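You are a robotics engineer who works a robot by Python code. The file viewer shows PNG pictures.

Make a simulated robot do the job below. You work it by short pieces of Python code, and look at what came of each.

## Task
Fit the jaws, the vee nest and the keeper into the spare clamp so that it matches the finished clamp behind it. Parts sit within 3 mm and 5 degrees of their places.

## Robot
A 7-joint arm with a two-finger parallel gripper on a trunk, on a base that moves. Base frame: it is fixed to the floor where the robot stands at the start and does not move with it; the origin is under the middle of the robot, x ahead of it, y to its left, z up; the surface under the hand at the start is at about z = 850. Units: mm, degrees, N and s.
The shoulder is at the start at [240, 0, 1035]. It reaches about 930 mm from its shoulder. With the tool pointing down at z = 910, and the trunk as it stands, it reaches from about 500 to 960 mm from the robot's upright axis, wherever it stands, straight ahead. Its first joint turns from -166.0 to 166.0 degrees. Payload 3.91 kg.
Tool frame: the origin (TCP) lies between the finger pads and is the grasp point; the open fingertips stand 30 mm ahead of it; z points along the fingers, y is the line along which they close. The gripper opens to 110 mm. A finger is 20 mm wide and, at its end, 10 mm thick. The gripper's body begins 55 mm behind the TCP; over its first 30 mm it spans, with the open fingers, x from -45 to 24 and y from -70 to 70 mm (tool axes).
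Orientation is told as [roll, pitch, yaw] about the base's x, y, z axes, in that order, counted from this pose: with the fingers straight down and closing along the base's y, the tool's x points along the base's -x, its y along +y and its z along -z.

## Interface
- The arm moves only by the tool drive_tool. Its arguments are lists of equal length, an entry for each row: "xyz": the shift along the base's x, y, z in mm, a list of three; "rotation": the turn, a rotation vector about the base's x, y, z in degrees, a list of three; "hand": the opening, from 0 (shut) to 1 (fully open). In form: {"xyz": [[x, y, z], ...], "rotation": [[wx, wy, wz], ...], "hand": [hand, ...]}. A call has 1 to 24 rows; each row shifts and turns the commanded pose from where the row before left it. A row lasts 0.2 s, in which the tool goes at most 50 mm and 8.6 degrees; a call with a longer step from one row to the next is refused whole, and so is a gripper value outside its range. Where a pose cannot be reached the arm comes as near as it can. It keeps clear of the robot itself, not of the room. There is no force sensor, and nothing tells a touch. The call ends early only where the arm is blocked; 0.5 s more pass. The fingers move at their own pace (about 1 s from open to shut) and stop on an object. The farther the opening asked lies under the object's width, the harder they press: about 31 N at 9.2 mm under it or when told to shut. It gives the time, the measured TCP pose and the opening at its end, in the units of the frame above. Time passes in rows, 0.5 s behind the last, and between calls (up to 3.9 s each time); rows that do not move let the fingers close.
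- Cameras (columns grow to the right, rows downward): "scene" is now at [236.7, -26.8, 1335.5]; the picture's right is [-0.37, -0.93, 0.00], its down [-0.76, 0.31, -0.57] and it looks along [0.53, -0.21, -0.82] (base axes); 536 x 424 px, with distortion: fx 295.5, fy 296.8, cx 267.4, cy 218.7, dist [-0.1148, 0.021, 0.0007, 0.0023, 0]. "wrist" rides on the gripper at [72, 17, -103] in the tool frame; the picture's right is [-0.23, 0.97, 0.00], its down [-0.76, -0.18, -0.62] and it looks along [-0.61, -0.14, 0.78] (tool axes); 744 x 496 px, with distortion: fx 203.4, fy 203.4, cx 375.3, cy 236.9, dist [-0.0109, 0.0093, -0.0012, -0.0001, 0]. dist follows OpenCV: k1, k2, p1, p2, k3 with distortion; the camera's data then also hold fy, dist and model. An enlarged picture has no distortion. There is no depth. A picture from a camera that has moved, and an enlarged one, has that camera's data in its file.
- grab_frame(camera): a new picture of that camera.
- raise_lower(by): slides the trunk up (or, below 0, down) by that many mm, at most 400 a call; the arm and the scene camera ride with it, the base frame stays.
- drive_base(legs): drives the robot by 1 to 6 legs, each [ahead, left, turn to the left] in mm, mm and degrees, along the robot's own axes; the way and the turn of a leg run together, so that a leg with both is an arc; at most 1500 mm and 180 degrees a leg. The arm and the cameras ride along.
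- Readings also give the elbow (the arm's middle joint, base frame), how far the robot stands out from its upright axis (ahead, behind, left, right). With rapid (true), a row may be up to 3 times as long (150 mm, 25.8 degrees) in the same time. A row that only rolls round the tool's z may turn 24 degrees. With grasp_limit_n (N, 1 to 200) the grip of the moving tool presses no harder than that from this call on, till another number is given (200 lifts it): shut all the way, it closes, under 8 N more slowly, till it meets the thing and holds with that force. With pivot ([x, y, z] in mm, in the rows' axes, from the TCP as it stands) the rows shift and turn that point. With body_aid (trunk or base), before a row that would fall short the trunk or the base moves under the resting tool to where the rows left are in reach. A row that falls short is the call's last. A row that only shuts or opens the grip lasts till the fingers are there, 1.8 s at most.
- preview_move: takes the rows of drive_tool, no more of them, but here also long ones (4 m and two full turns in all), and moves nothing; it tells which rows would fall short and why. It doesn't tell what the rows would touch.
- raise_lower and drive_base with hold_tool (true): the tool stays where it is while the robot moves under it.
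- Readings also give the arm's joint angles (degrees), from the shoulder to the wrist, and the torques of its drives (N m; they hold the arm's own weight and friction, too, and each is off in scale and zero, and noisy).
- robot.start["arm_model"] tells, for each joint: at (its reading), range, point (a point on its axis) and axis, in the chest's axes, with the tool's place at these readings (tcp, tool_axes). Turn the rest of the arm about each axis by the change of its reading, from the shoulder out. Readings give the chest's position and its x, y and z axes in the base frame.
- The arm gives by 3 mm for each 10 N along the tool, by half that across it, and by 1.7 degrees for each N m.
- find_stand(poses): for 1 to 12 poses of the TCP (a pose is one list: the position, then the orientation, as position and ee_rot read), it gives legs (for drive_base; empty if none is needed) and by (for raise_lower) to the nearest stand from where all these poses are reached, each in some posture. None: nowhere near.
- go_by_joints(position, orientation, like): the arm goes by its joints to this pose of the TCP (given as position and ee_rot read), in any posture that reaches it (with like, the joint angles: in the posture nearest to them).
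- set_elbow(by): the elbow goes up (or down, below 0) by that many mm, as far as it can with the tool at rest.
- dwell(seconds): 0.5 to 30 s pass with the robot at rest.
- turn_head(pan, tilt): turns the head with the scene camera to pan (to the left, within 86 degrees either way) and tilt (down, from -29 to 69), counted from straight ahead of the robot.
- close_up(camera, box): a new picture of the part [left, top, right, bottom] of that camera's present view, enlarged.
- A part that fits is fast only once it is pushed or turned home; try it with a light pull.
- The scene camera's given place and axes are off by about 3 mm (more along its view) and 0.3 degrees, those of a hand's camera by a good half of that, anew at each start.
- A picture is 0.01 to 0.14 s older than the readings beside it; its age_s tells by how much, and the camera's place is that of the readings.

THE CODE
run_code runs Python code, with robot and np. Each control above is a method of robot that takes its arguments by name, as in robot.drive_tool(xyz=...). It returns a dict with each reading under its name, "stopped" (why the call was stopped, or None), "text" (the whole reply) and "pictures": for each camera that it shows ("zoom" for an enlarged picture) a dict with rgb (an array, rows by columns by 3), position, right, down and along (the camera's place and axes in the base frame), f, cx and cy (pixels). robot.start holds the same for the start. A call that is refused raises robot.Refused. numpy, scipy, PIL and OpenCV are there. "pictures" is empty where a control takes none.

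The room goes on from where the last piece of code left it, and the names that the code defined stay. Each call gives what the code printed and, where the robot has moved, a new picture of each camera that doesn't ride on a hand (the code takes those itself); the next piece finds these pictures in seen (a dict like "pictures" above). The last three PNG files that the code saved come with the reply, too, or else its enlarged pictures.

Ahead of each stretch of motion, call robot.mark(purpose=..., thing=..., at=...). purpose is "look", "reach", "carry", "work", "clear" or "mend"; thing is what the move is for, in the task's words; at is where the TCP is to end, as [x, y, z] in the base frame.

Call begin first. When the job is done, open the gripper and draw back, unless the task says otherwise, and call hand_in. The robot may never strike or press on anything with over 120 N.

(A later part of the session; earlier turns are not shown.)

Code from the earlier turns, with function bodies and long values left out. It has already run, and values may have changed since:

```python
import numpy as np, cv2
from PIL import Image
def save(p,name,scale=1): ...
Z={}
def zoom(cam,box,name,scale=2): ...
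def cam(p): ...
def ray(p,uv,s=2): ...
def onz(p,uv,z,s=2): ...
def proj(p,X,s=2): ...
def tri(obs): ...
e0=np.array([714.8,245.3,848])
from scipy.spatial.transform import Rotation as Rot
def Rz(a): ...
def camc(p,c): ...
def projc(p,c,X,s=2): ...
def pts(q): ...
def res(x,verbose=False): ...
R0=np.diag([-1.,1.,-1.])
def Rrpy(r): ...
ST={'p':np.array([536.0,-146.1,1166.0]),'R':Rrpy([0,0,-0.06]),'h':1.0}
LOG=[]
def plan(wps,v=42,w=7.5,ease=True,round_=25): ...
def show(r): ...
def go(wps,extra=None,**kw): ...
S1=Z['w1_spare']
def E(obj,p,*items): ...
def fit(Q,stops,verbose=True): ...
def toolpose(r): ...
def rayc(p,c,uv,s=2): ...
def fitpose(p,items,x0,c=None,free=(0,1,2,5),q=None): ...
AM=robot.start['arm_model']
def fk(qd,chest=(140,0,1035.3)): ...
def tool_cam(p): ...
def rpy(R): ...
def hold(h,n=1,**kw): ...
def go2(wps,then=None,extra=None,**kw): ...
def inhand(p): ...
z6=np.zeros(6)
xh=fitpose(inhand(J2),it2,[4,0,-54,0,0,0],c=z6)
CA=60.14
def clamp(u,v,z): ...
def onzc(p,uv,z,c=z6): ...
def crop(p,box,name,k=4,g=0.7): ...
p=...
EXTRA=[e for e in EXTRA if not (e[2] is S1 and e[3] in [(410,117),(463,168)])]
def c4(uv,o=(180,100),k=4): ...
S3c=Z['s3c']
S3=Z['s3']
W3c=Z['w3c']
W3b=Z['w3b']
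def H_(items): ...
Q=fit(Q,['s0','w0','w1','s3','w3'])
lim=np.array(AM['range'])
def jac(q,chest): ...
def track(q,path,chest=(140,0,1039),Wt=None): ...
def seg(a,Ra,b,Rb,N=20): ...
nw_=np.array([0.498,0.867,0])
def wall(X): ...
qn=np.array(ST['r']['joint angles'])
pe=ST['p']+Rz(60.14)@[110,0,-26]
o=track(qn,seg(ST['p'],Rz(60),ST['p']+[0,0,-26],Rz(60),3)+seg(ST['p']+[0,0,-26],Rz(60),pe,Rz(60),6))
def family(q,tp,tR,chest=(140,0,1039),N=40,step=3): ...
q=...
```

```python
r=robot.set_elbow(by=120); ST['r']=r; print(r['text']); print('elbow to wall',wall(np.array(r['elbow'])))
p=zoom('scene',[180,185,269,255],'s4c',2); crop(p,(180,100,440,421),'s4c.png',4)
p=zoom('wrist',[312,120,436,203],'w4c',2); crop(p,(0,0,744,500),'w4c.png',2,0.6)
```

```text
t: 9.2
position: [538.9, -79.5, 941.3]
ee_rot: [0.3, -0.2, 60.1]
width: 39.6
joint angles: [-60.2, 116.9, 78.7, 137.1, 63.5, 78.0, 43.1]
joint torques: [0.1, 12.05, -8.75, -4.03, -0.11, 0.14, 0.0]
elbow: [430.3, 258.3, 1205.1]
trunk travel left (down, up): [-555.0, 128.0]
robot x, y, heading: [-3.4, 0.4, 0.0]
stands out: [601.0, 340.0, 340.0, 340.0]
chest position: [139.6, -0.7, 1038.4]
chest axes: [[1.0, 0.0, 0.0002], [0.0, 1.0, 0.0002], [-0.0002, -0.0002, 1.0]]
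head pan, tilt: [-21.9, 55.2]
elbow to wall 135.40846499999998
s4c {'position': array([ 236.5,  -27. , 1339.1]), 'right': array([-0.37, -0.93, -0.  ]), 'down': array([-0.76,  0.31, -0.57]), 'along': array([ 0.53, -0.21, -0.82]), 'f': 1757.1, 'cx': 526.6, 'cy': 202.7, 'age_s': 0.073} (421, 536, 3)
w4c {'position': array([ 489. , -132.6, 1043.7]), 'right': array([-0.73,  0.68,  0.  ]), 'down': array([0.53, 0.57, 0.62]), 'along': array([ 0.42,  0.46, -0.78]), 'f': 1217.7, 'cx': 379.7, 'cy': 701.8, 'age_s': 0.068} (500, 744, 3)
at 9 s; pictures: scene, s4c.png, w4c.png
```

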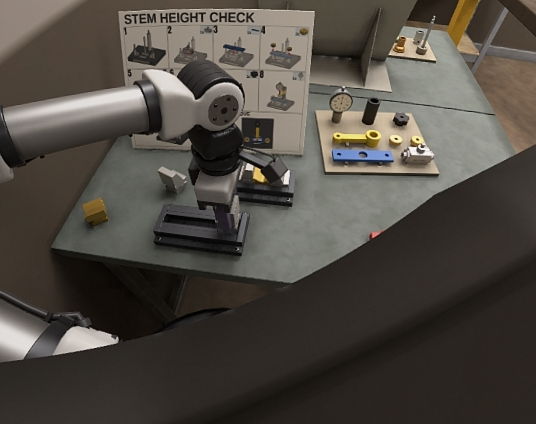

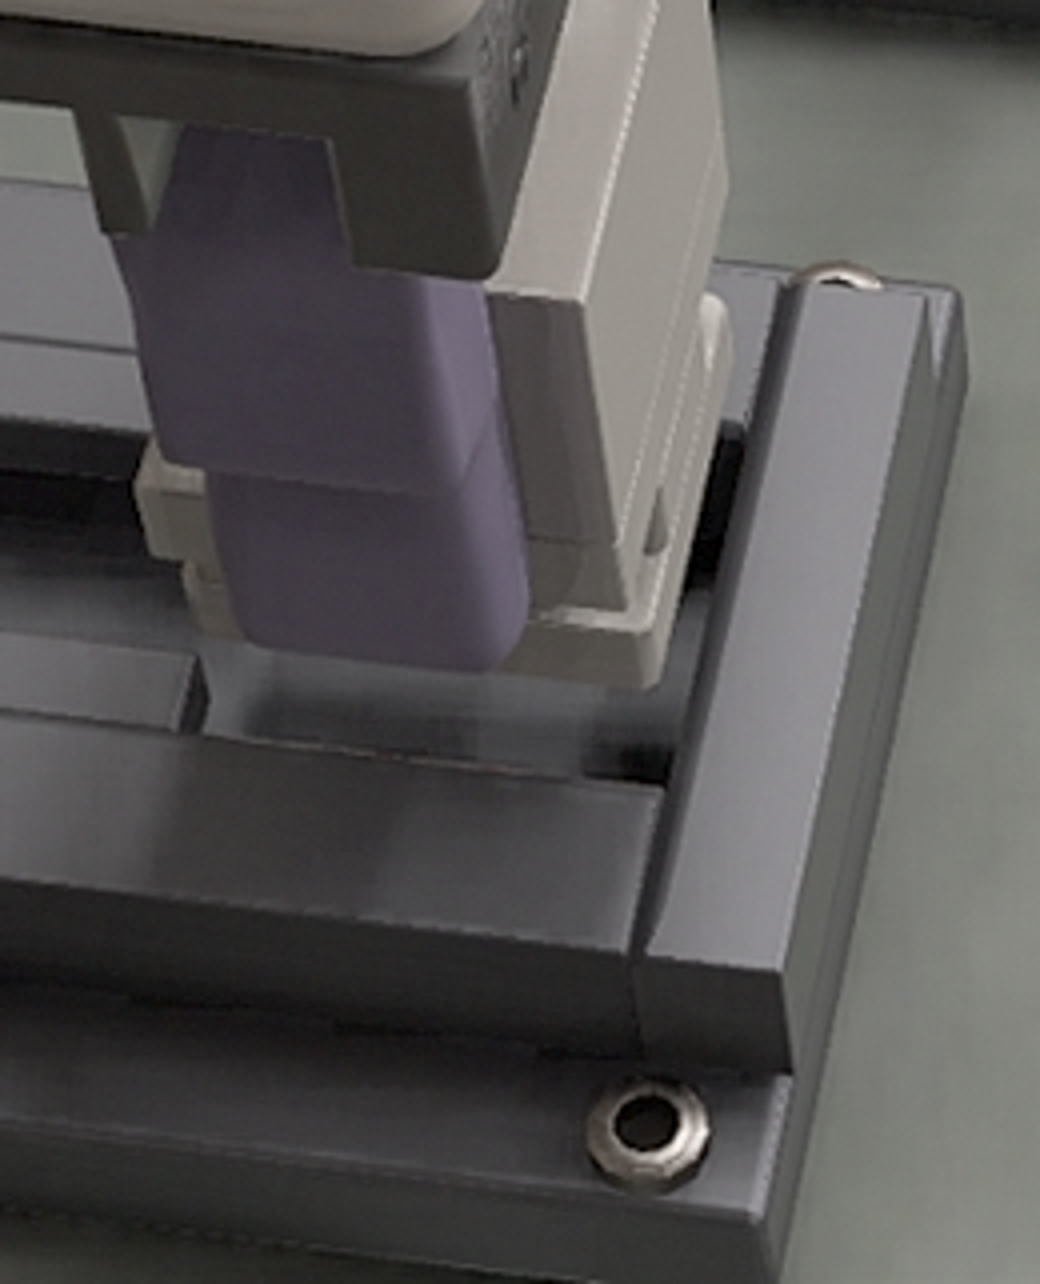

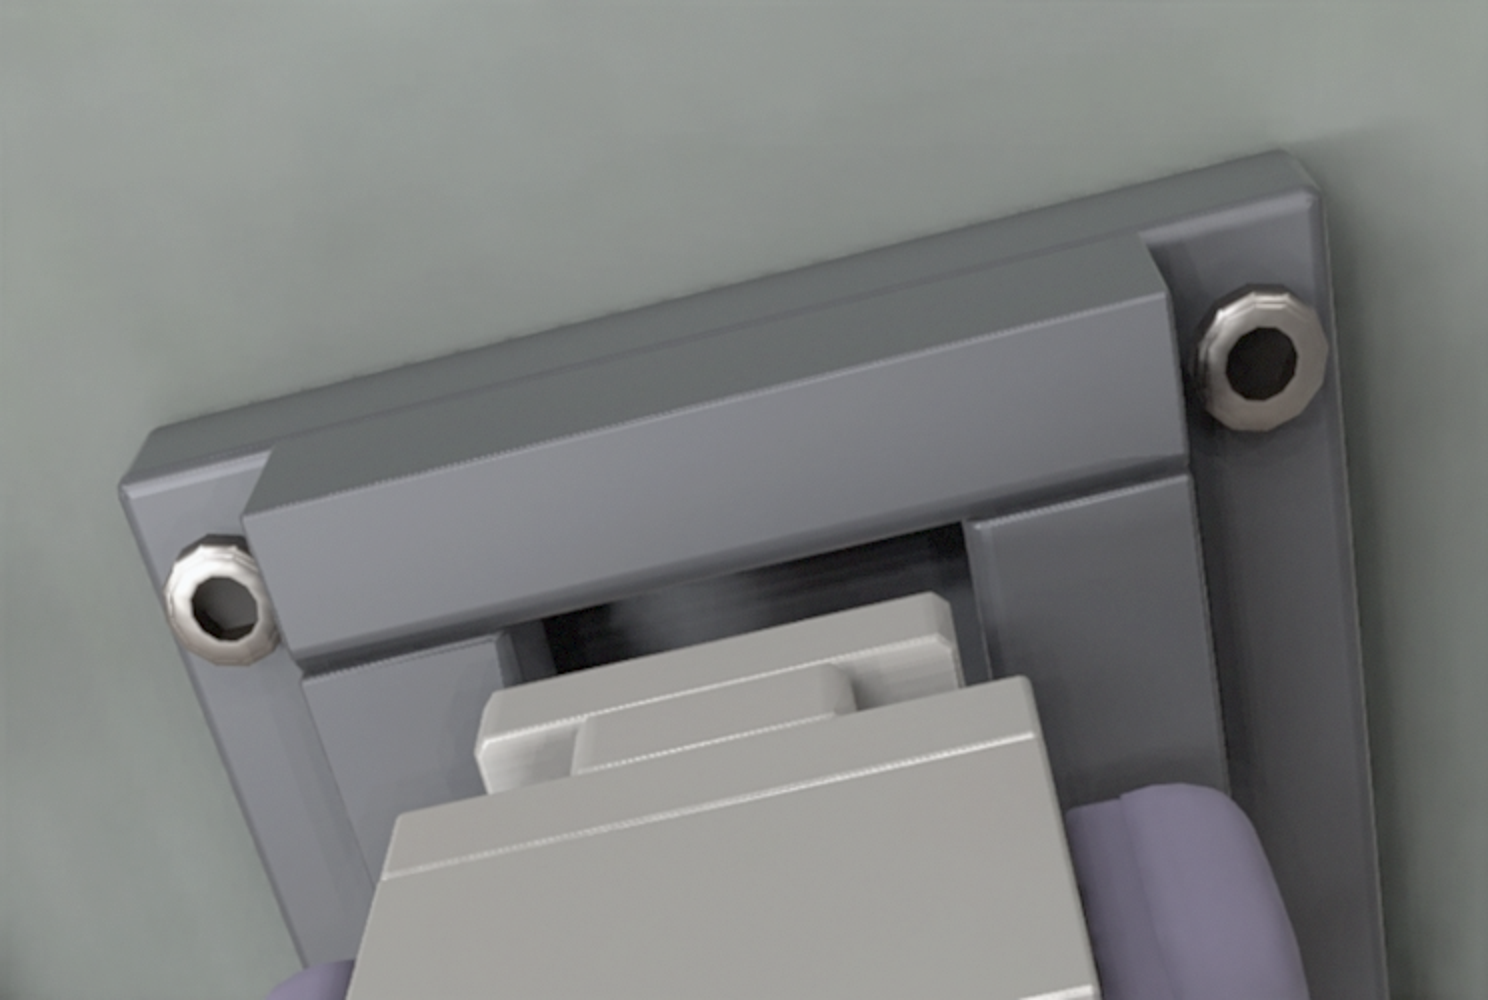

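```python
p0=ST['p'].copy()
d=Rz(CA)@[1.1,1.45,0]
r=go2([(p0+d+[0,0,-5],None,None),(p0+d+[0,0,-25.3],None,None)],v=[5,7])
print('elbow to wall',wall(np.array(r['elbow'])))
p=zoom('scene',[180,185,269,255],'s5c',2); crop(p,(180,100,440,421),'s5c.png',4)
p=zoom('wrist',[300,115,450,215],'w5c',2); crop(p,(0,0,744,500),'w5c.png',2,0.6)
```

```text
{'stopped': None, 't': 10.9, 'position': [538.7, -78.1, 915.6], 'ee_rot': [0.3, -0.1, 60.1], 'width': 39.6, 'joint angles': [-58.1, 108.6, 80.8, 138.6, 70.8, 82.2, 39.2], 'joint torques': [0.3, 13.62, -9.0, -2.48, -0.01, 0.09, -0.01], 'elbow': [448.8, 268.2, 1158.6], 'chest position': [138.5, -0.6, 1040.0]}
cmd [539.49 -78.49 916.67] [ 0.    0.   60.14]
elbow to wall 117.612165
s5c {'position': array([ 236.7,  -26.8, 1340.3]), 'right': array([-0.37, -0.93,  0.  ]), 'down': array([-0.76,  0.31, -0.57]), 'along': array([ 0.53, -0.21, -0.82]), 'f': 1757.1, 'cx': 526.6, 'cy': 202.7, 'age_s': 0.065} (421, 536, 3)
w5c {'position': array([ 489.4, -131.9, 1019. ]), 'right': array([-0.73,  0.68,  0.  ]), 'down': array([0.53, 0.57, 0.62]), 'along': array([ 0.42,  0.46, -0.78]), 'f': 1007.0, 'cx': 373.1, 'cy': 606.3, 'age_s': 0.093} (500, 744, 3)
at 11 s; pictures: scene, s5c.png, w5c.png
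```

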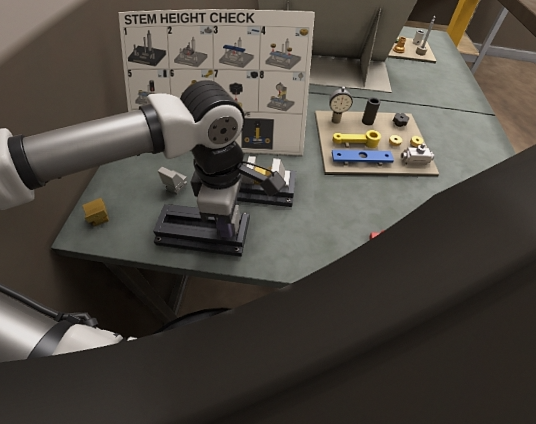

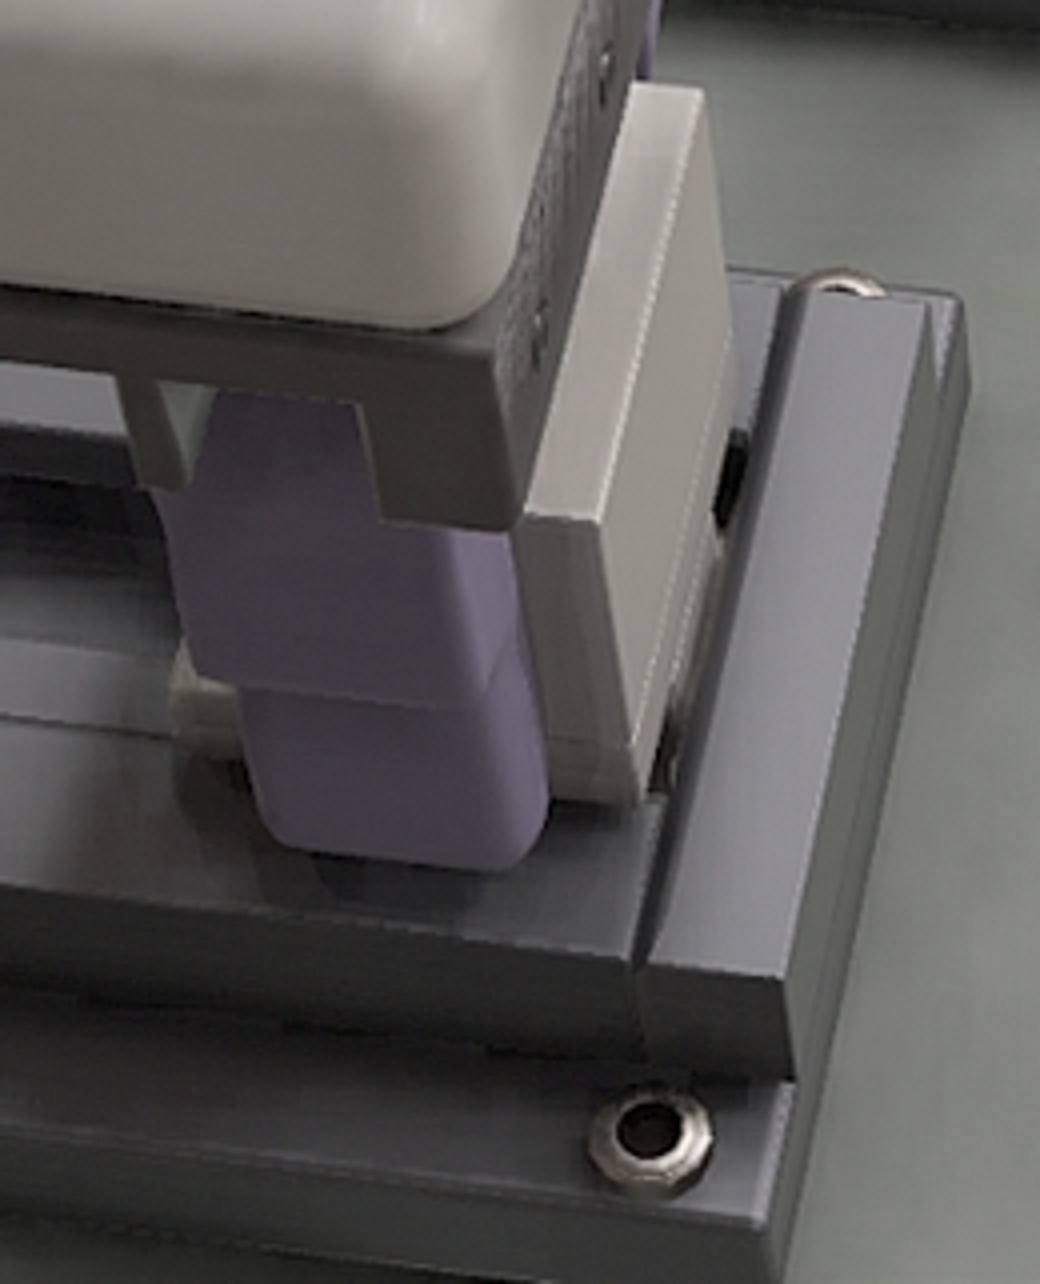

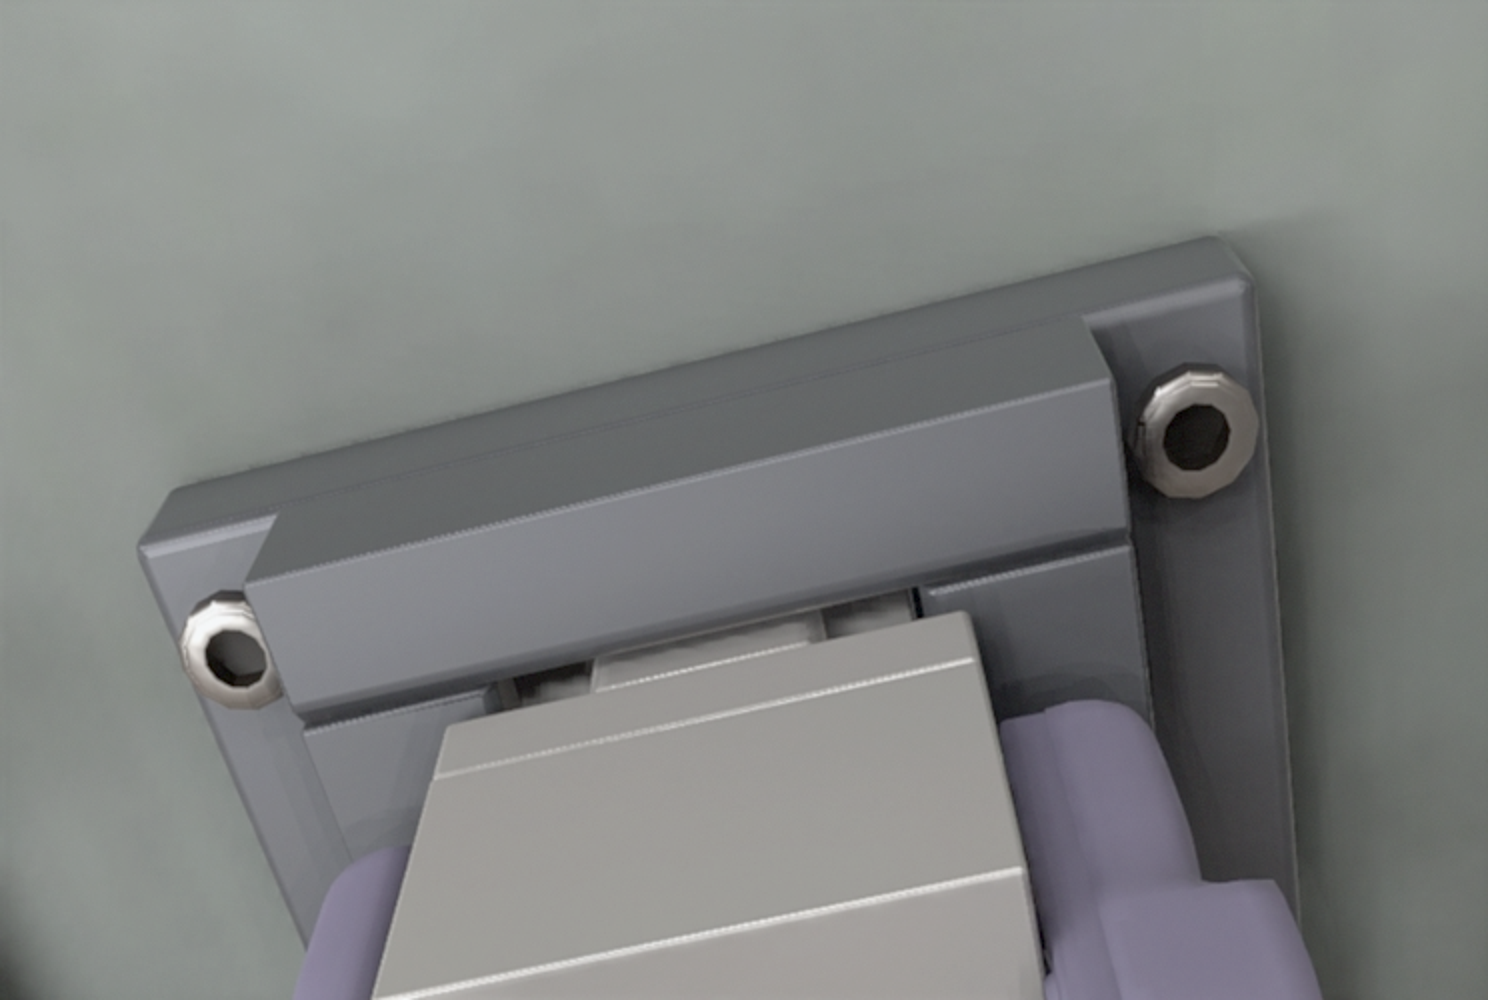

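```python
W5=Z['w5c']
itc5=[('-L,Wd,zt',(1113,378)),('-L,-Wd,zt',(245,582)),('-L,Wd,zb',(1082,316)),('-su,sv,zs',(1196,436)),('-su,-sv,zs',(236,658)),
     ('-L,Wb,0',(1219,234)),('-L,-Wb,0',(173,490)),('-L,Wb,zb',(1253,276)),('-L,-Wb,zb',(136,547))]
xc=fitpose(inhand(W5),itc5,[58,0,-68,0,0,0],c=z6)
it5=[('-hl,hw,hj',(1025,867)),('-hl,-hw,h1',(448,725)),('-hl,hw,h1',(967,610)),('-hl,-hw,h2',(432,778)),('-hl,hw,h2',(978,658)),('-hl,-hw,hj',(371,1001))]
xh5=fitpose(inhand(W5),it5,xh,c=z6)
print('part in clamp frame',Rz(-xc[5])@(xh5[:3]-xc[:3]))
p=zoom('wrist',[440,100,744,400],'w5d',2); crop(p,(0,0,744,500),'w5d.png',2,0.6)
print(ST['r']['text'])
```

```text
pose [ 58.53   0.41 -69.19   0.     0.     0.15] rms 0.7
pose [  3.86  -0.11 -54.41   0.     0.     0.14] rms 0.61
part in clamp frame [-54.67  -0.38  14.78]
w5d {'position': array([ 489.4, -131.9, 1019. ]), 'right': array([-0.73,  0.68,  0.  ]), 'down': array([0.53, 0.57, 0.62]), 'along': array([ 0.42,  0.46, -0.78]), 'f': 337.9, 'cx': 99.6, 'cy': 227.5, 'age_s': 0.093} (500, 744, 3)
t: 10.9
position: [538.7, -78.1, 915.6]
ee_rot: [0.3, -0.1, 60.1]
width: 39.6
joint angles: [-58.1, 108.6, 80.8, 138.6, 70.8, 82.2, 39.2]
joint torques: [0.3, 13.62, -9.0, -2.48, -0.01, 0.09, -0.01]
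elbow: [448.8, 268.2, 1158.6]
joints allow a turn about the tool's z of: [140.0, -210.0]
trunk travel left (down, up): [-555.0, 128.0]
robot x, y, heading: [-3.4, 0.4, 0.0]
stands out: [600.0, 340.0, 340.0, 340.0]
chest position: [138.5, -0.6, 1040.0]
chest axes: [[1.0, 0.0, 0.0], [0.0, 1.0, 0.0], [0.0, 0.0, 1.0]]
head pan, tilt: [-21.9, 55.2]
at 11 s; pictures: w5d.png
```

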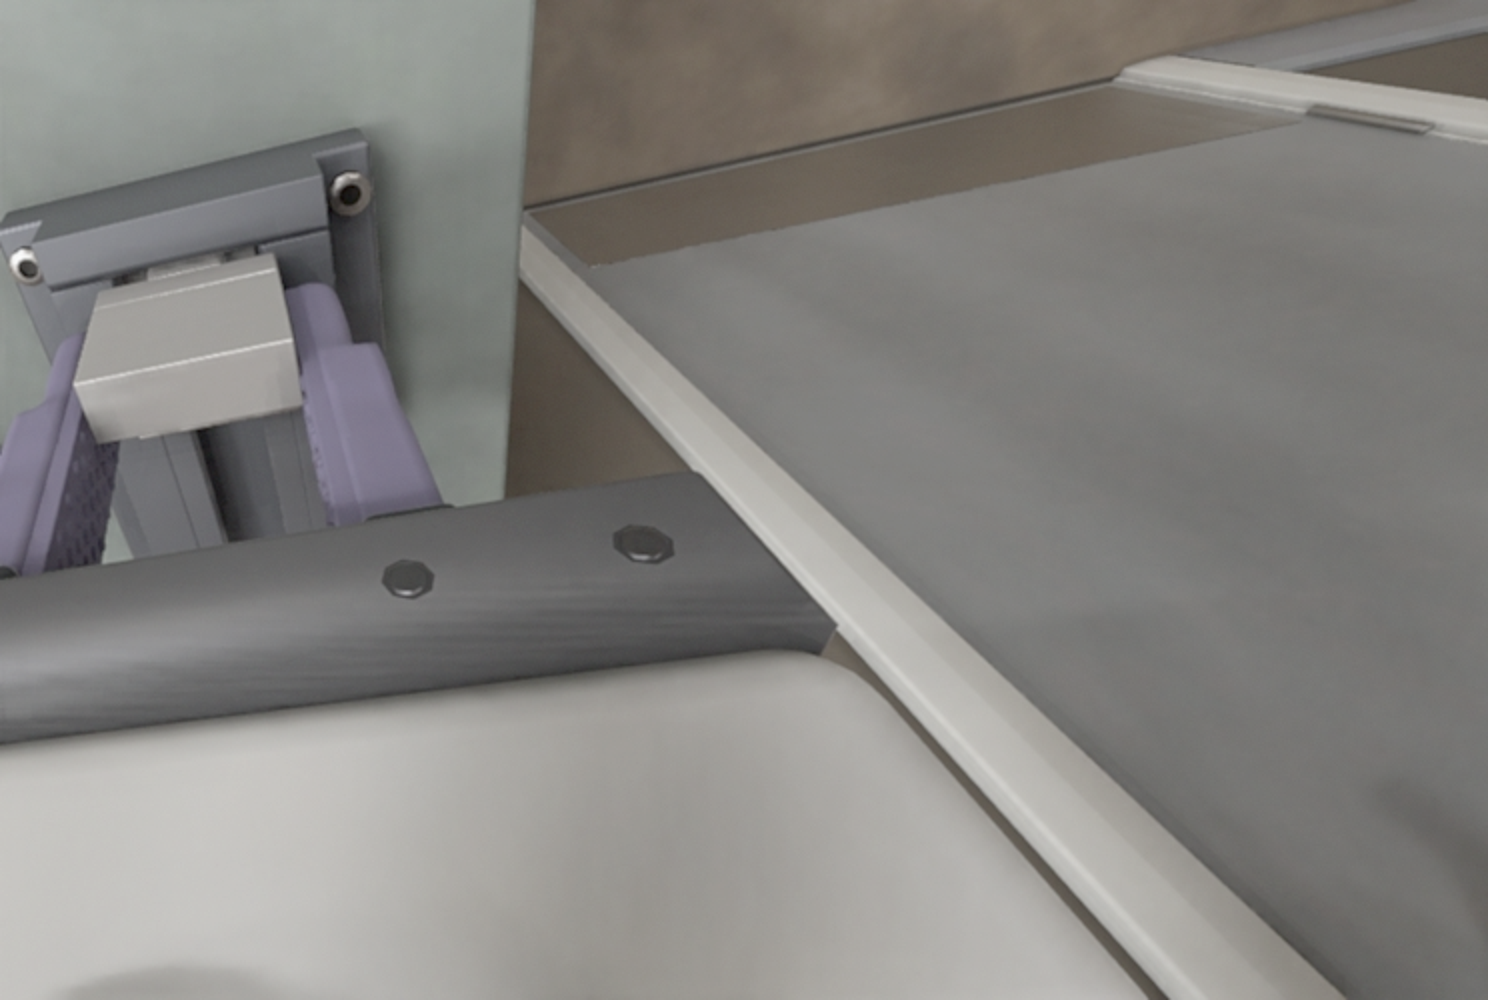

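```python
for k,p in Z.items():
    if 'cam' not in p:
        p['cam']='s' if p['position'][2]>1300 else 'w'; p['stop']=int(k[1]) if k[1].isdigit() else 0
S5=Z['s5c']; S5['stop']=3
EXTRA=[e for e in EXTRA if e[3] not in [(764,186),(272,450)]]
def I_(items,z='iz'): return [(e+'+'+z,uv) for e,uv in items]
E('s',W5,*itc5); E('i',W5,*I_(it5))
E('i',S5,*I_([(e,c4(uv)) for e,uv in [('-hl,hw,hj',(600,521)),('-hl,-hw,hj',(704,88)),('-hl,hw,h2',(633,741)),('-hl,hw,h1',(642,802)),('hl,hw,h2',(168,682)),('hl,hw,h1',(183,752))]]))
Q.update(ix=541,iy=-75,ia=60.2,iz=14)
Q=fit(Q,['s0','w0','w1','s3','w3','w5'])
for o in 'hi': print('held in clamp frame',Rz(-Q['sa'])@np.array([Q[o+'x']-Q['sx'],Q[o+'y']-Q['sy'],Q[o+'z']]),Q[o+'a']-Q['sa'])
robot.mark(purpose='look',thing='room for the elbow at the wall and door',at=[float(a) for a in ST['p']])
r=robot.turn_head(pan=28,tilt=50); print(r['text'])
p=robot.grab_frame(camera='scene')['pictures']['scene']; sc5=p; crop(p,(0,0,536,424),'c.png',2,0.7)
```

```text
(1279, 542) [-4.65 -9.97]
(785, 589) [ 5.95 -0.27]
(354, 462) [ 5.11 -0.62]
(398, 215) [-6.16 -0.79]
(410, 117) [-5.12 -0.2 ]
(428.25, 441.25) [0.82 5.56]
0.6152187369313361
t0=848.72(1.56), sx=567.58(0.96), sy=-27.98(0.86), sa=60.16(0.10), fx=636.82(1.09), fy=-161.69(0.89), fa=-119.71(0.11), L=85.02(0.25), Wd=31.58(0.11), zt=29.05(0.19), e=72.87(0.27), a=17.10(0.10), b=9.82(0.08), ul=-34.82(0.21), su=75.33(0.22), sv=38.89(0.13), zs=16.04(0.22), Wb=44.19(0.15), zb=13.33(0.23), ax=702.15(1.29), ay=-2.17(1.01), aa=-52.63(0.29), bx=347.16(0.91), by=-389.85(0.99), ba=11.57(0.14), vx=681.39(1.31), vy=168.80(1.27), va=5.43(0.24), hl=17.75(0.06), hw=19.68(0.06), fw=15.75(0.07), fh=7.97(0.19), h1=16.85(0.18), h2=25.61(0.18), hj=55.37(0.22), jt=13.73(0.08), jb=25.53(0.15), hv=34.21(0.21), vb=3.25(0.13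), fl=17.61(0.09), f1=55.11(0.21), f2=18.89(0.16), f3=-17.28(0.15), fz=13.81(0.25), kx=412.58(0.88), ky=-333.50(0.92), ka=62.15(0.26), kl=17.98(0.12), kw=15.56(0.10), kh=15.31(0.28), cs0=0.95(1.08), cw0=-0.03(0.74), cs1=3.86(1.19), cw1=0.08(0.88), cs2=1.50(1.48), cw2=-2.42(1.22), cs3=0.03(0.10), cw3=-0.14(0.07), cs4=-0.20(0.10), cw4=0.07(0.07), cs5=0.07(0.10), cw5=0.05(0.08), nw=8.81(0.13), kt=37.12(0.37), zl=22.17(0.31), ns0_0=-0.07(0.65), ns0_1=0.31(0.66), ns0_2=0.14(0.66), ns0_3=-0.01(0.07), ns0_4=-0.02(0.07), ns0_5=0.03(0.06), nw0_0=0.68(0.65), nw0_1=0.02(0.65), nw0_2=-0.18(0.57), nw0_3=-0.03(0.07), nw0_4=-0.04(0.06), nw0_5=-0.02(0.05), nw1_0=0.01(0.67), nw1_1=0.05(0.60), nw1_2=0.12(0.53), nw1_3=0.05(0.06), nw1_4=0.03(0.05), nw1_5=-0.06(0.05), hx=541.34(0.90), hy=-76.67(0.81), ha=60.30(0.15), hz=39.26(0.34), ul2=-35.26(0.36), u1=-11.77(0.28), u2=39.51(0.43), u3=-11.81(0.27), u4=39.65(0.43), u5=-11.88(0.28), u6=39.67(0.43), u7=-11.74(0.27), u8=39.67(0.43), ns3_0=0.22(0.66), ns3_1=0.30(0.67), ns3_2=-0.03(0.67), ns3_3=0.01(0.07), ns3_4=-0.02(0.07), ns3_5=-0.02(0.07), nw3_0=-0.71(0.54), nw3_1=-0.11(0.49), nw3_2=-0.23(0.50), nw3_3=-0.00(0.07), nw3_4=0.02(0.06), nw3_5=0.13(0.06), ix=540.82(0.91), iy=-75.47(0.81), ia=60.17(0.20), iz=14.62(0.35), nw5_0=0.01(0.54), nw5_1=0.09(0.49), nw5_2=-0.25(0.52), nw5_3=-0.08(0.07), nw5_4=0.02(0.07), nw5_5=-0.03(0.06)
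held in clamp frame [-55.28  -1.47  39.26] 0.14033369082073222
held in clamp frame [-54.5   -0.41  14.62] 0.015209724423897342
t: 12.4
position: [538.7, -78.2, 915.6]
ee_rot: [0.3, -0.1, 60.1]
width: 39.6
joint angles: [-58.1, 108.6, 80.8, 138.6, 70.8, 82.2, 39.2]
joint torques: [0.26, 14.11, -9.09, -2.76, -0.07, 0.19, -0.07]
elbow: [448.8, 268.2, 1158.6]
trunk travel left (down, up): [-555.0, 128.0]
robot x, y, heading: [-3.4, 0.4, 0.0]
stands out: [600.0, 340.0, 340.0, 340.0]
chest position: [138.6, -0.6, 1040.0]
chest axes: [[1.0, 0.0, -0.0001], [0.0, 1.0, 0.0], [0.0001, 0.0, 1.0]]
head pan, tilt: [27.9, 50.0]
at 12 s; pictures: scene, c.png
```

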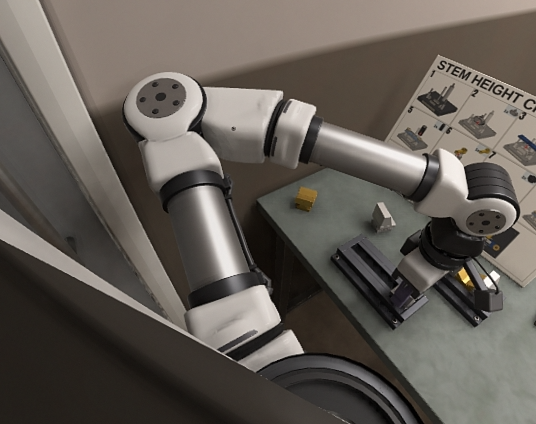

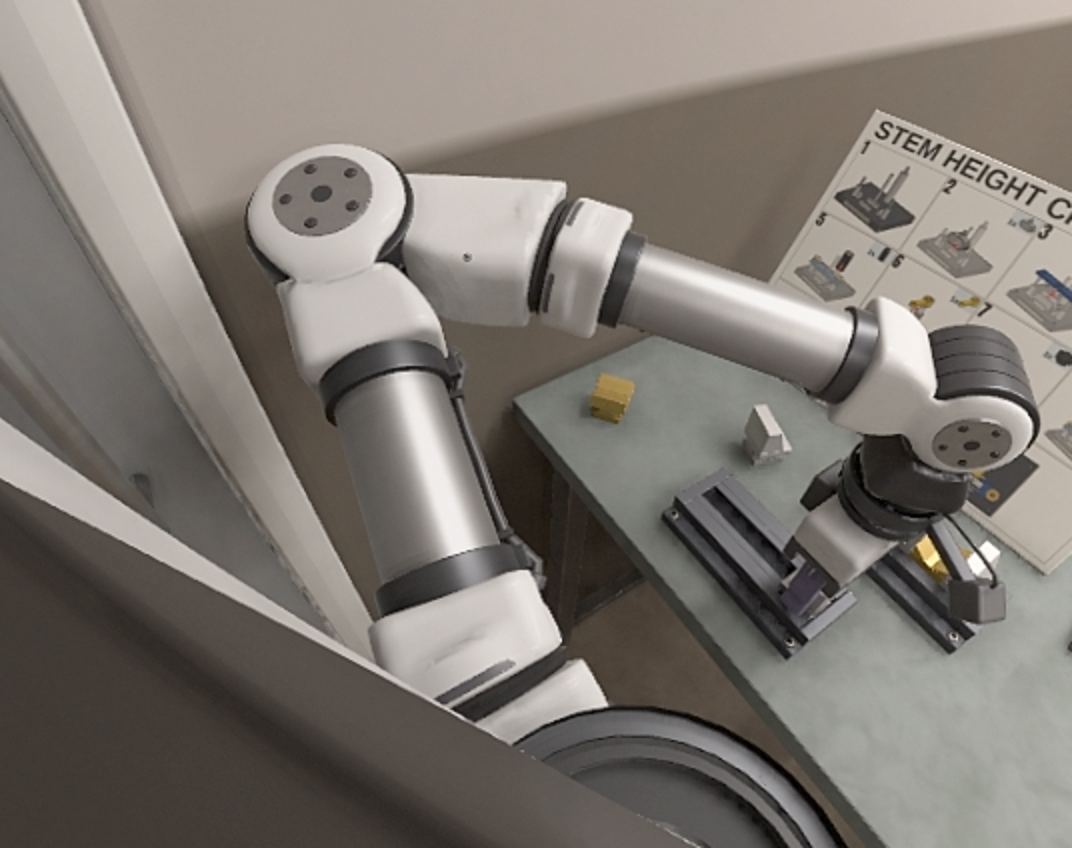

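```python
C,d=ray(sc5,(140,485)); 
for off in (0,30,60):
    t=(wall(C)-off)/(d@nw_); X=C+t*d; print(off,X,(X-e0)@[0.867,-0.498,0])
CA=60.2
end=ST['p']+Rz(CA)@[109.6,0.35,-1.3]
robot.mark(purpose='carry',thing='first jaw',at=[float(a) for a in end])
p0=ST['p'].copy()
r=go2([(p0+Rz(CA)@[0,0.35,-1.3],None,None),(p0+Rz(CA)@[9,0.35,-1.3],None,None)],v=[1.5,4],ease=False)
print('elbow to wall',wall(np.array(r['elbow'])))
p=zoom('wrist',[300,115,450,215],'w6c',2); crop(p,(0,0,744,500),'w6c.png',2,0.6)
```

```text
0 [325.61 474.61 946.89] -451.62068529771904
30 [319.42 443.57 975.21] -441.53246107306165
60 [ 313.22  412.52 1003.54] -431.4442368484042
{'stopped': None, 't': 13.5, 'position': [543.6, -68.9, 916.0], 'ee_rot': [0.2, 0.0, 60.1], 'width': 39.6, 'joint angles': [-59.4, 108.2, 80.9, 138.3, 71.1, 82.5, 40.8], 'joint torques': [0.25, 14.11, -8.33, -2.35, 0.07, 0.29, -0.06], 'elbow': [441.7, 275.7, 1161.2], 'chest position': [138.5, -0.5, 1040.0]}
cmd [543.66 -70.5  915.37] [ 0.    0.   60.14]
elbow to wall 114.64546500000003
w6c {'position': array([ 492.6, -123.3, 1017.9]), 'right': array([-0.73,  0.68,  0.  ]), 'down': array([0.53, 0.57, 0.62]), 'along': array([ 0.42,  0.46, -0.78]), 'f': 1007.0, 'cx': 373.1, 'cy': 606.3, 'age_s': 0.074} (500, 744, 3)
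at 14 s; pictures: scene, w6c.png
```

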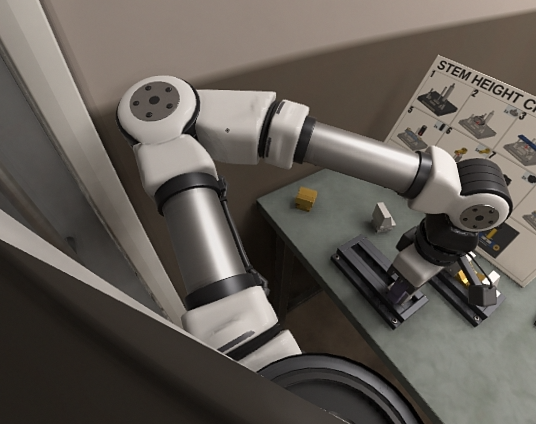

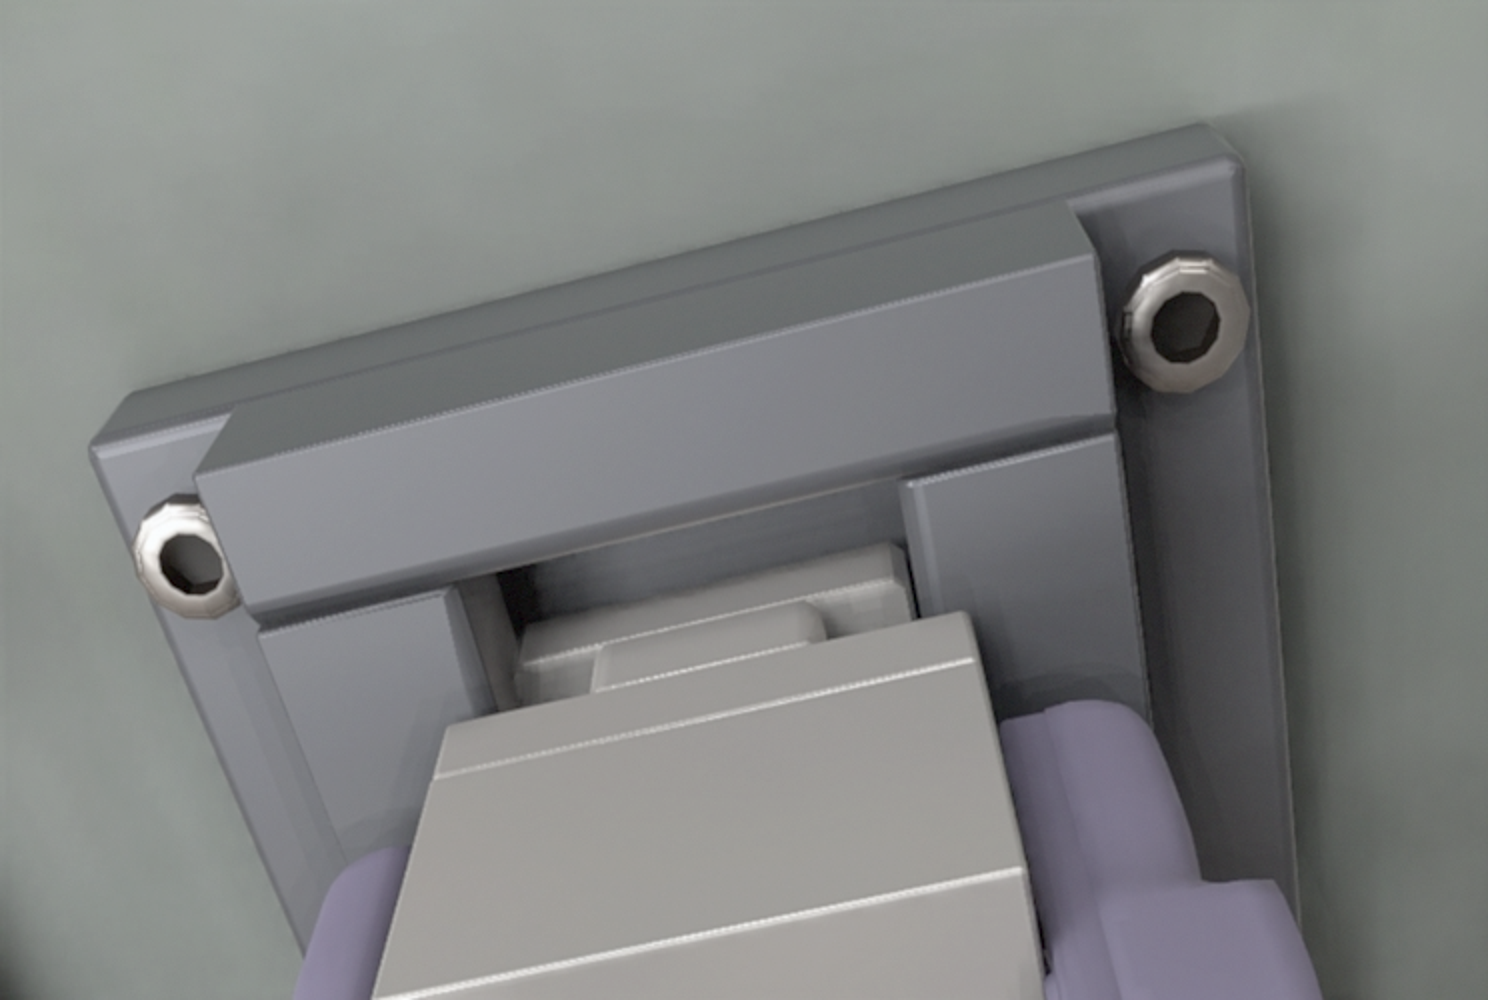

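```python
W6=Z['w6c']
itc6=[('-L,Wd,zt',(1096,254)),('-L,-Wd,zt',(194,474)),('-L,Wd,zb',(1065,198)),('-su,sv,zs',(1185,326)),('-su,-sv,zs',(191,564)),
     ('-L,Wb,0',(1208,121)),('-L,-Wb,0',(129,393)),('-L,Wb,zb',(1243,159)),('-L,-Wb,zb',(88,446))]
xc6=fitpose(inhand(W6),itc6,[50,0,-68,0,0,0],c=z6)
xh5=fitpose(inhand(W5),it5,xh,c=z6); xc=fitpose(inhand(W5),itc5,[58,0,-68,0,0,0],c=z6)
print('before',Rz(-xc[5])@(xh5[:3]-xc[:3])); now=Rz(-xc6[5])@(xh5[:3]-xc6[:3]); print('now',now)
assert abs(now[0]+45.5)<1.2 and abs(now[1])<0.8
p0=ST['p'].copy(); du=55.1-now[0]+0.6
r=go2([(p0+Rz(CA)@[du-8,-now[1],0],None,None),(p0+Rz(CA)@[du,-now[1],0],None,None)],v=[16,4])
print('elbow to wall',wall(np.array(r['elbow'])))
p=zoom('wrist',[280,20,480,250],'w7c',2); crop(p,(0,0,744,500),'w7c.png',2,0.6)
p=zoom('scene',[325,225,435,330],'s7c',2); crop(p,(0,0,536,421),'s7c.png',2,0.7)
```

```text
pose [ 50.23   0.1  -68.56   0.     0.     0.11] rms 0.73
pose [  3.92  -0.12 -54.5    0.     0.     0.15] rms 0.56
pose [ 58.54   0.4  -69.17   0.     0.     0.14] rms 0.68
before [-54.62  -0.39  14.67]
now [-46.3   -0.14  14.06]
{'stopped': None, 't': 15.8, 'position': [593.8, 18.3, 916.5], 'ee_rot': [0.1, 0.1, 60.2], 'width': 39.6, 'joint angles': [-70.5, 104.8, 82.4, 130.8, 73.8, 86.0, 59.2], 'joint torques': [0.28, 14.59, -8.34, -3.04, 0.31, 0.36, -0.01], 'elbow': [389.5, 316.2, 1134.6], 'chest position': [138.3, -0.7, 1040.1]}
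cmd [594.23  18.08 915.37] [ 0.    0.   60.14]
elbow to wall 105.527565
w7c {'position': array([ 542.7,  -35.5, 1019.8]), 'right': array([-0.73,  0.68,  0.  ]), 'down': array([0.53, 0.57, 0.62]), 'along': array([ 0.42,  0.46, -0.78]), 'f': 443.5, 'cx': 361.6, 'cy': 471.4, 'age_s': 0.072} (500, 744, 3)
s7c {'position': array([ 237.7,   36. , 1347.1]), 'right': array([ 0.47, -0.88,  0.  ]), 'down': array([-0.68, -0.36, -0.64]), 'along': array([ 0.57,  0.3 , -0.77]), 'f': 1130.1, 'cx': -179.2, 'cy': -24.3, 'age_s': 0.077} (421, 536, 3)
at 16 s; pictures: scene, w7c.png, s7c.png
```

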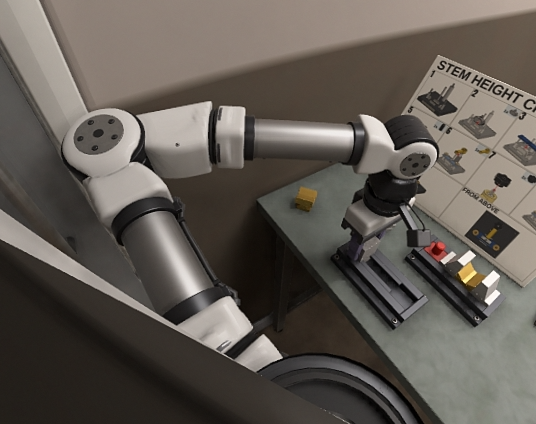

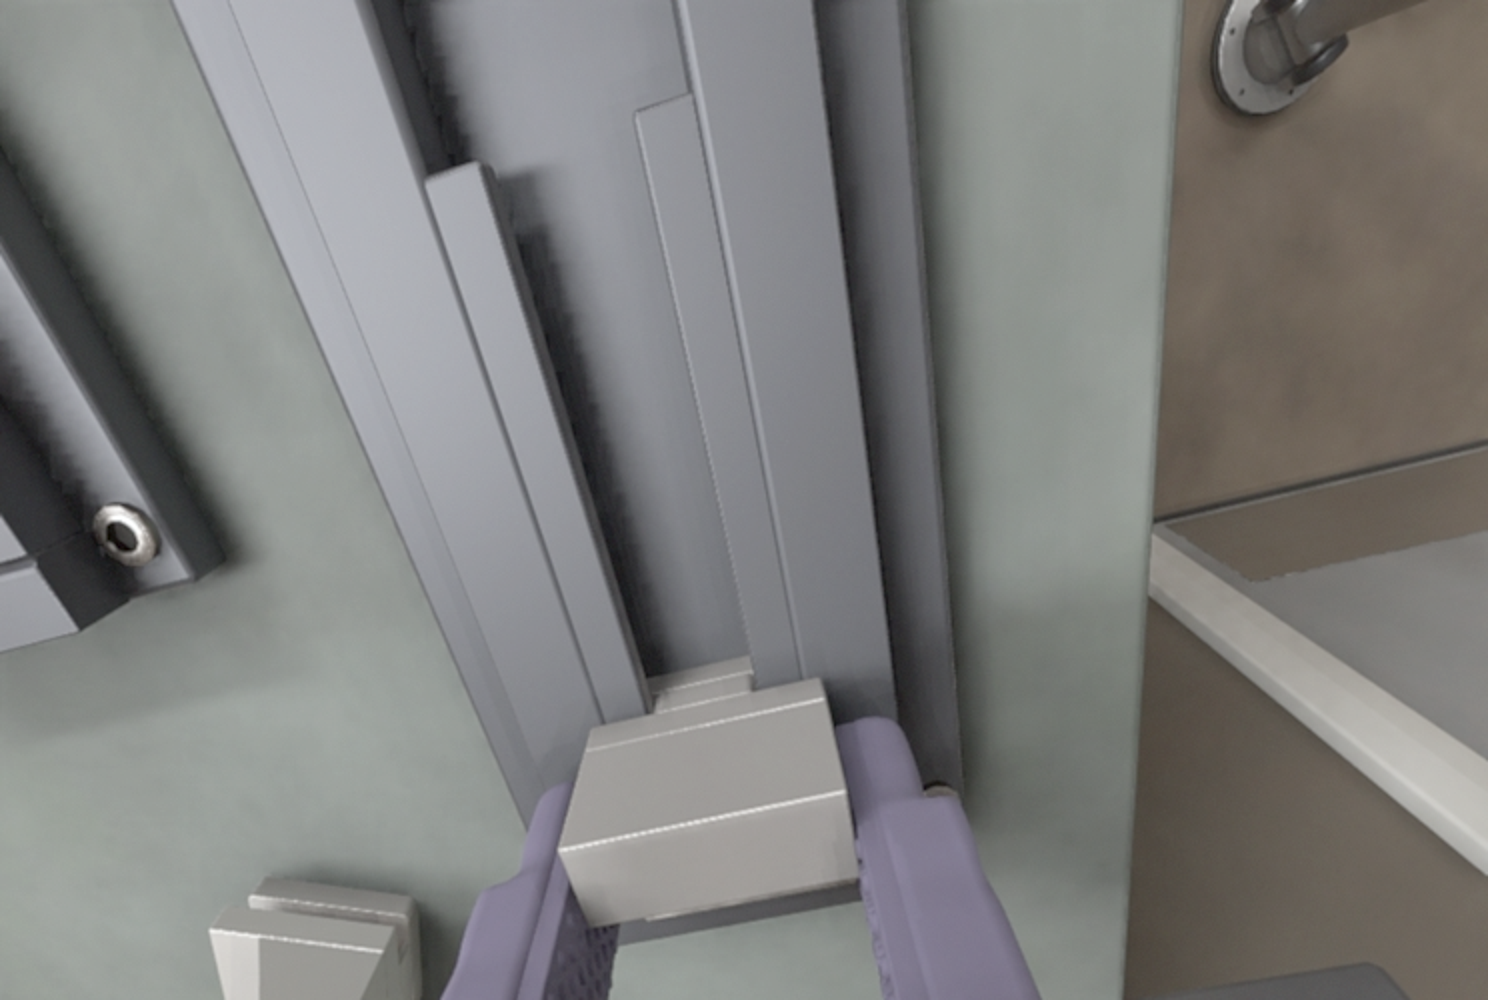

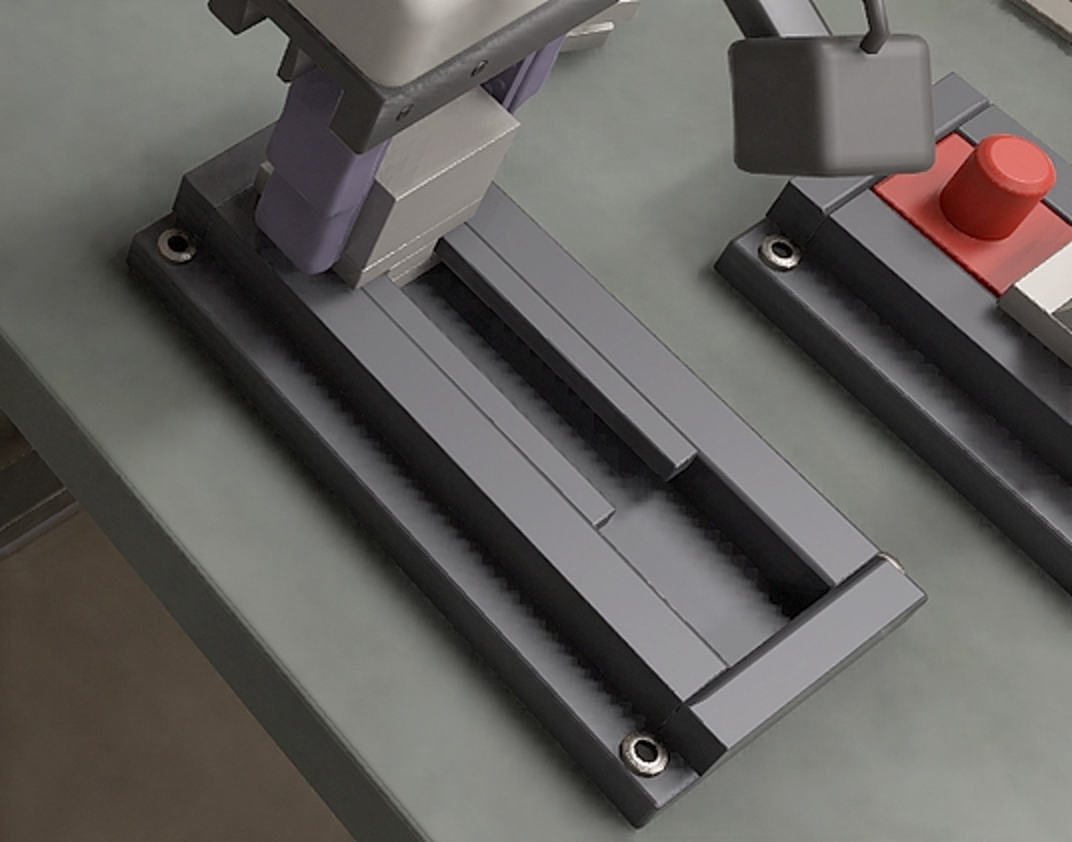

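```python
cw=np.array([Q['cw%d'%i] for i in range(6)]); cs=np.array([Q['cs%d'%i] for i in range(6)])
S7=Z['s7c'];W7=Z['w7c']
xs=fitpose(S7,[('L,Wd,zt',(183,176)),('-L,Wd,zt',(727,750)),('-L,-Wd,zt',(928,597)),('su,sv,zs',(177,243)),('-su,sv,zs',(645,751)),('-L,Wb,0',(639,828)),('L,Wb,zb',(134,236))],[567.6,-28,848.7,0,0,60.16],c=cs)
xj=fitpose(S7,[('-hl,hw,h1',(355,289)),('-hl,hw,hj',(395,202)),('-hl,-hw,hj',(520,125)),('-hl,-hw,h1',(476,214))],[595,19,xs[2]+13.9,0,0,60.2],c=cs,free=(0,1))
print('scene: jaw in clamp',Rz(-xs[5])@(xj[:3]-xs[:3]))
xh7=fitpose(inhand(W7),[('-hl,hw,h1',(820,678)),('-hl,-hw,h1',(593,728)),('-hl,hw,hj',(845,791)),('-hl,-hw,hj',(559,850)),('-hl+jt,hw,hj',(858,877)),('-hl+jt,-hw,hj',(591,926))],xh,c=z6)
xc7=fitpose(inhand(W7),[('ul,b,zt',(637,113)),('ul,-b,zt',(482,163)),('ul,-a,zt',(427,181)),('ul,a,zt',(692,95))],[-51,0,xh7[2]-13.9,0,0,0],c=z6,free=(0,1))
print('wrist: jaw in clamp',xh7[:3]-xc7[:3])
for uv in [(620,944),(862,902)]: print(onzc(inhand(W7),uv,xc7[2]+Q['zt'])-xh7[:3])
p=zoom('scene',[255,160,345,231],'s7v',2); crop(p,(0,0,536,421),'s7v.png',2,0.7)
p=zoom('scene',[325,105,475,285],'s7h',2); crop(p,(0,0,536,421),'s7h.png',2,0.7)
```

```text
pose [566.89 -27.07 848.8    0.     0.    60.19] rms 0.84
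pose [593.94  20.97 862.7    0.     0.    60.2 ] rms 0.84
scene: jaw in clamp [55.13  0.41 13.9 ]
pose [  4.35  -0.33 -55.43   0.     0.    -0.01] rms 0.28
pose [-51.03  -0.59 -69.33   0.     0.     0.  ] rms 0.78
wrist: jaw in clamp [55.38  0.26 13.9 ]
[ 29.91 -29.59  15.15]
[30.5  20.58 15.15]
s7v {'position': array([ 237.7,   36. , 1347.1]), 'right': array([ 0.47, -0.88,  0.  ]), 'down': array([-0.68, -0.36, -0.64]), 'along': array([ 0.57,  0.3 , -0.77]), 'f': 1742.0, 'cx': 73.4, 'cy': 348.6, 'age_s': 0.077} (421, 536, 3)
s7h {'position': array([ 237.7,   36. , 1347.1]), 'right': array([ 0.47, -0.88,  0.  ]), 'down': array([-0.68, -0.36, -0.64]), 'along': array([ 0.57,  0.3 , -0.77]), 'f': 648.5, 'cx': -40.0, 'cy': 267.5, 'age_s': 0.077} (421, 536, 3)
at 16 s; pictures: s7v.png, s7h.png
```

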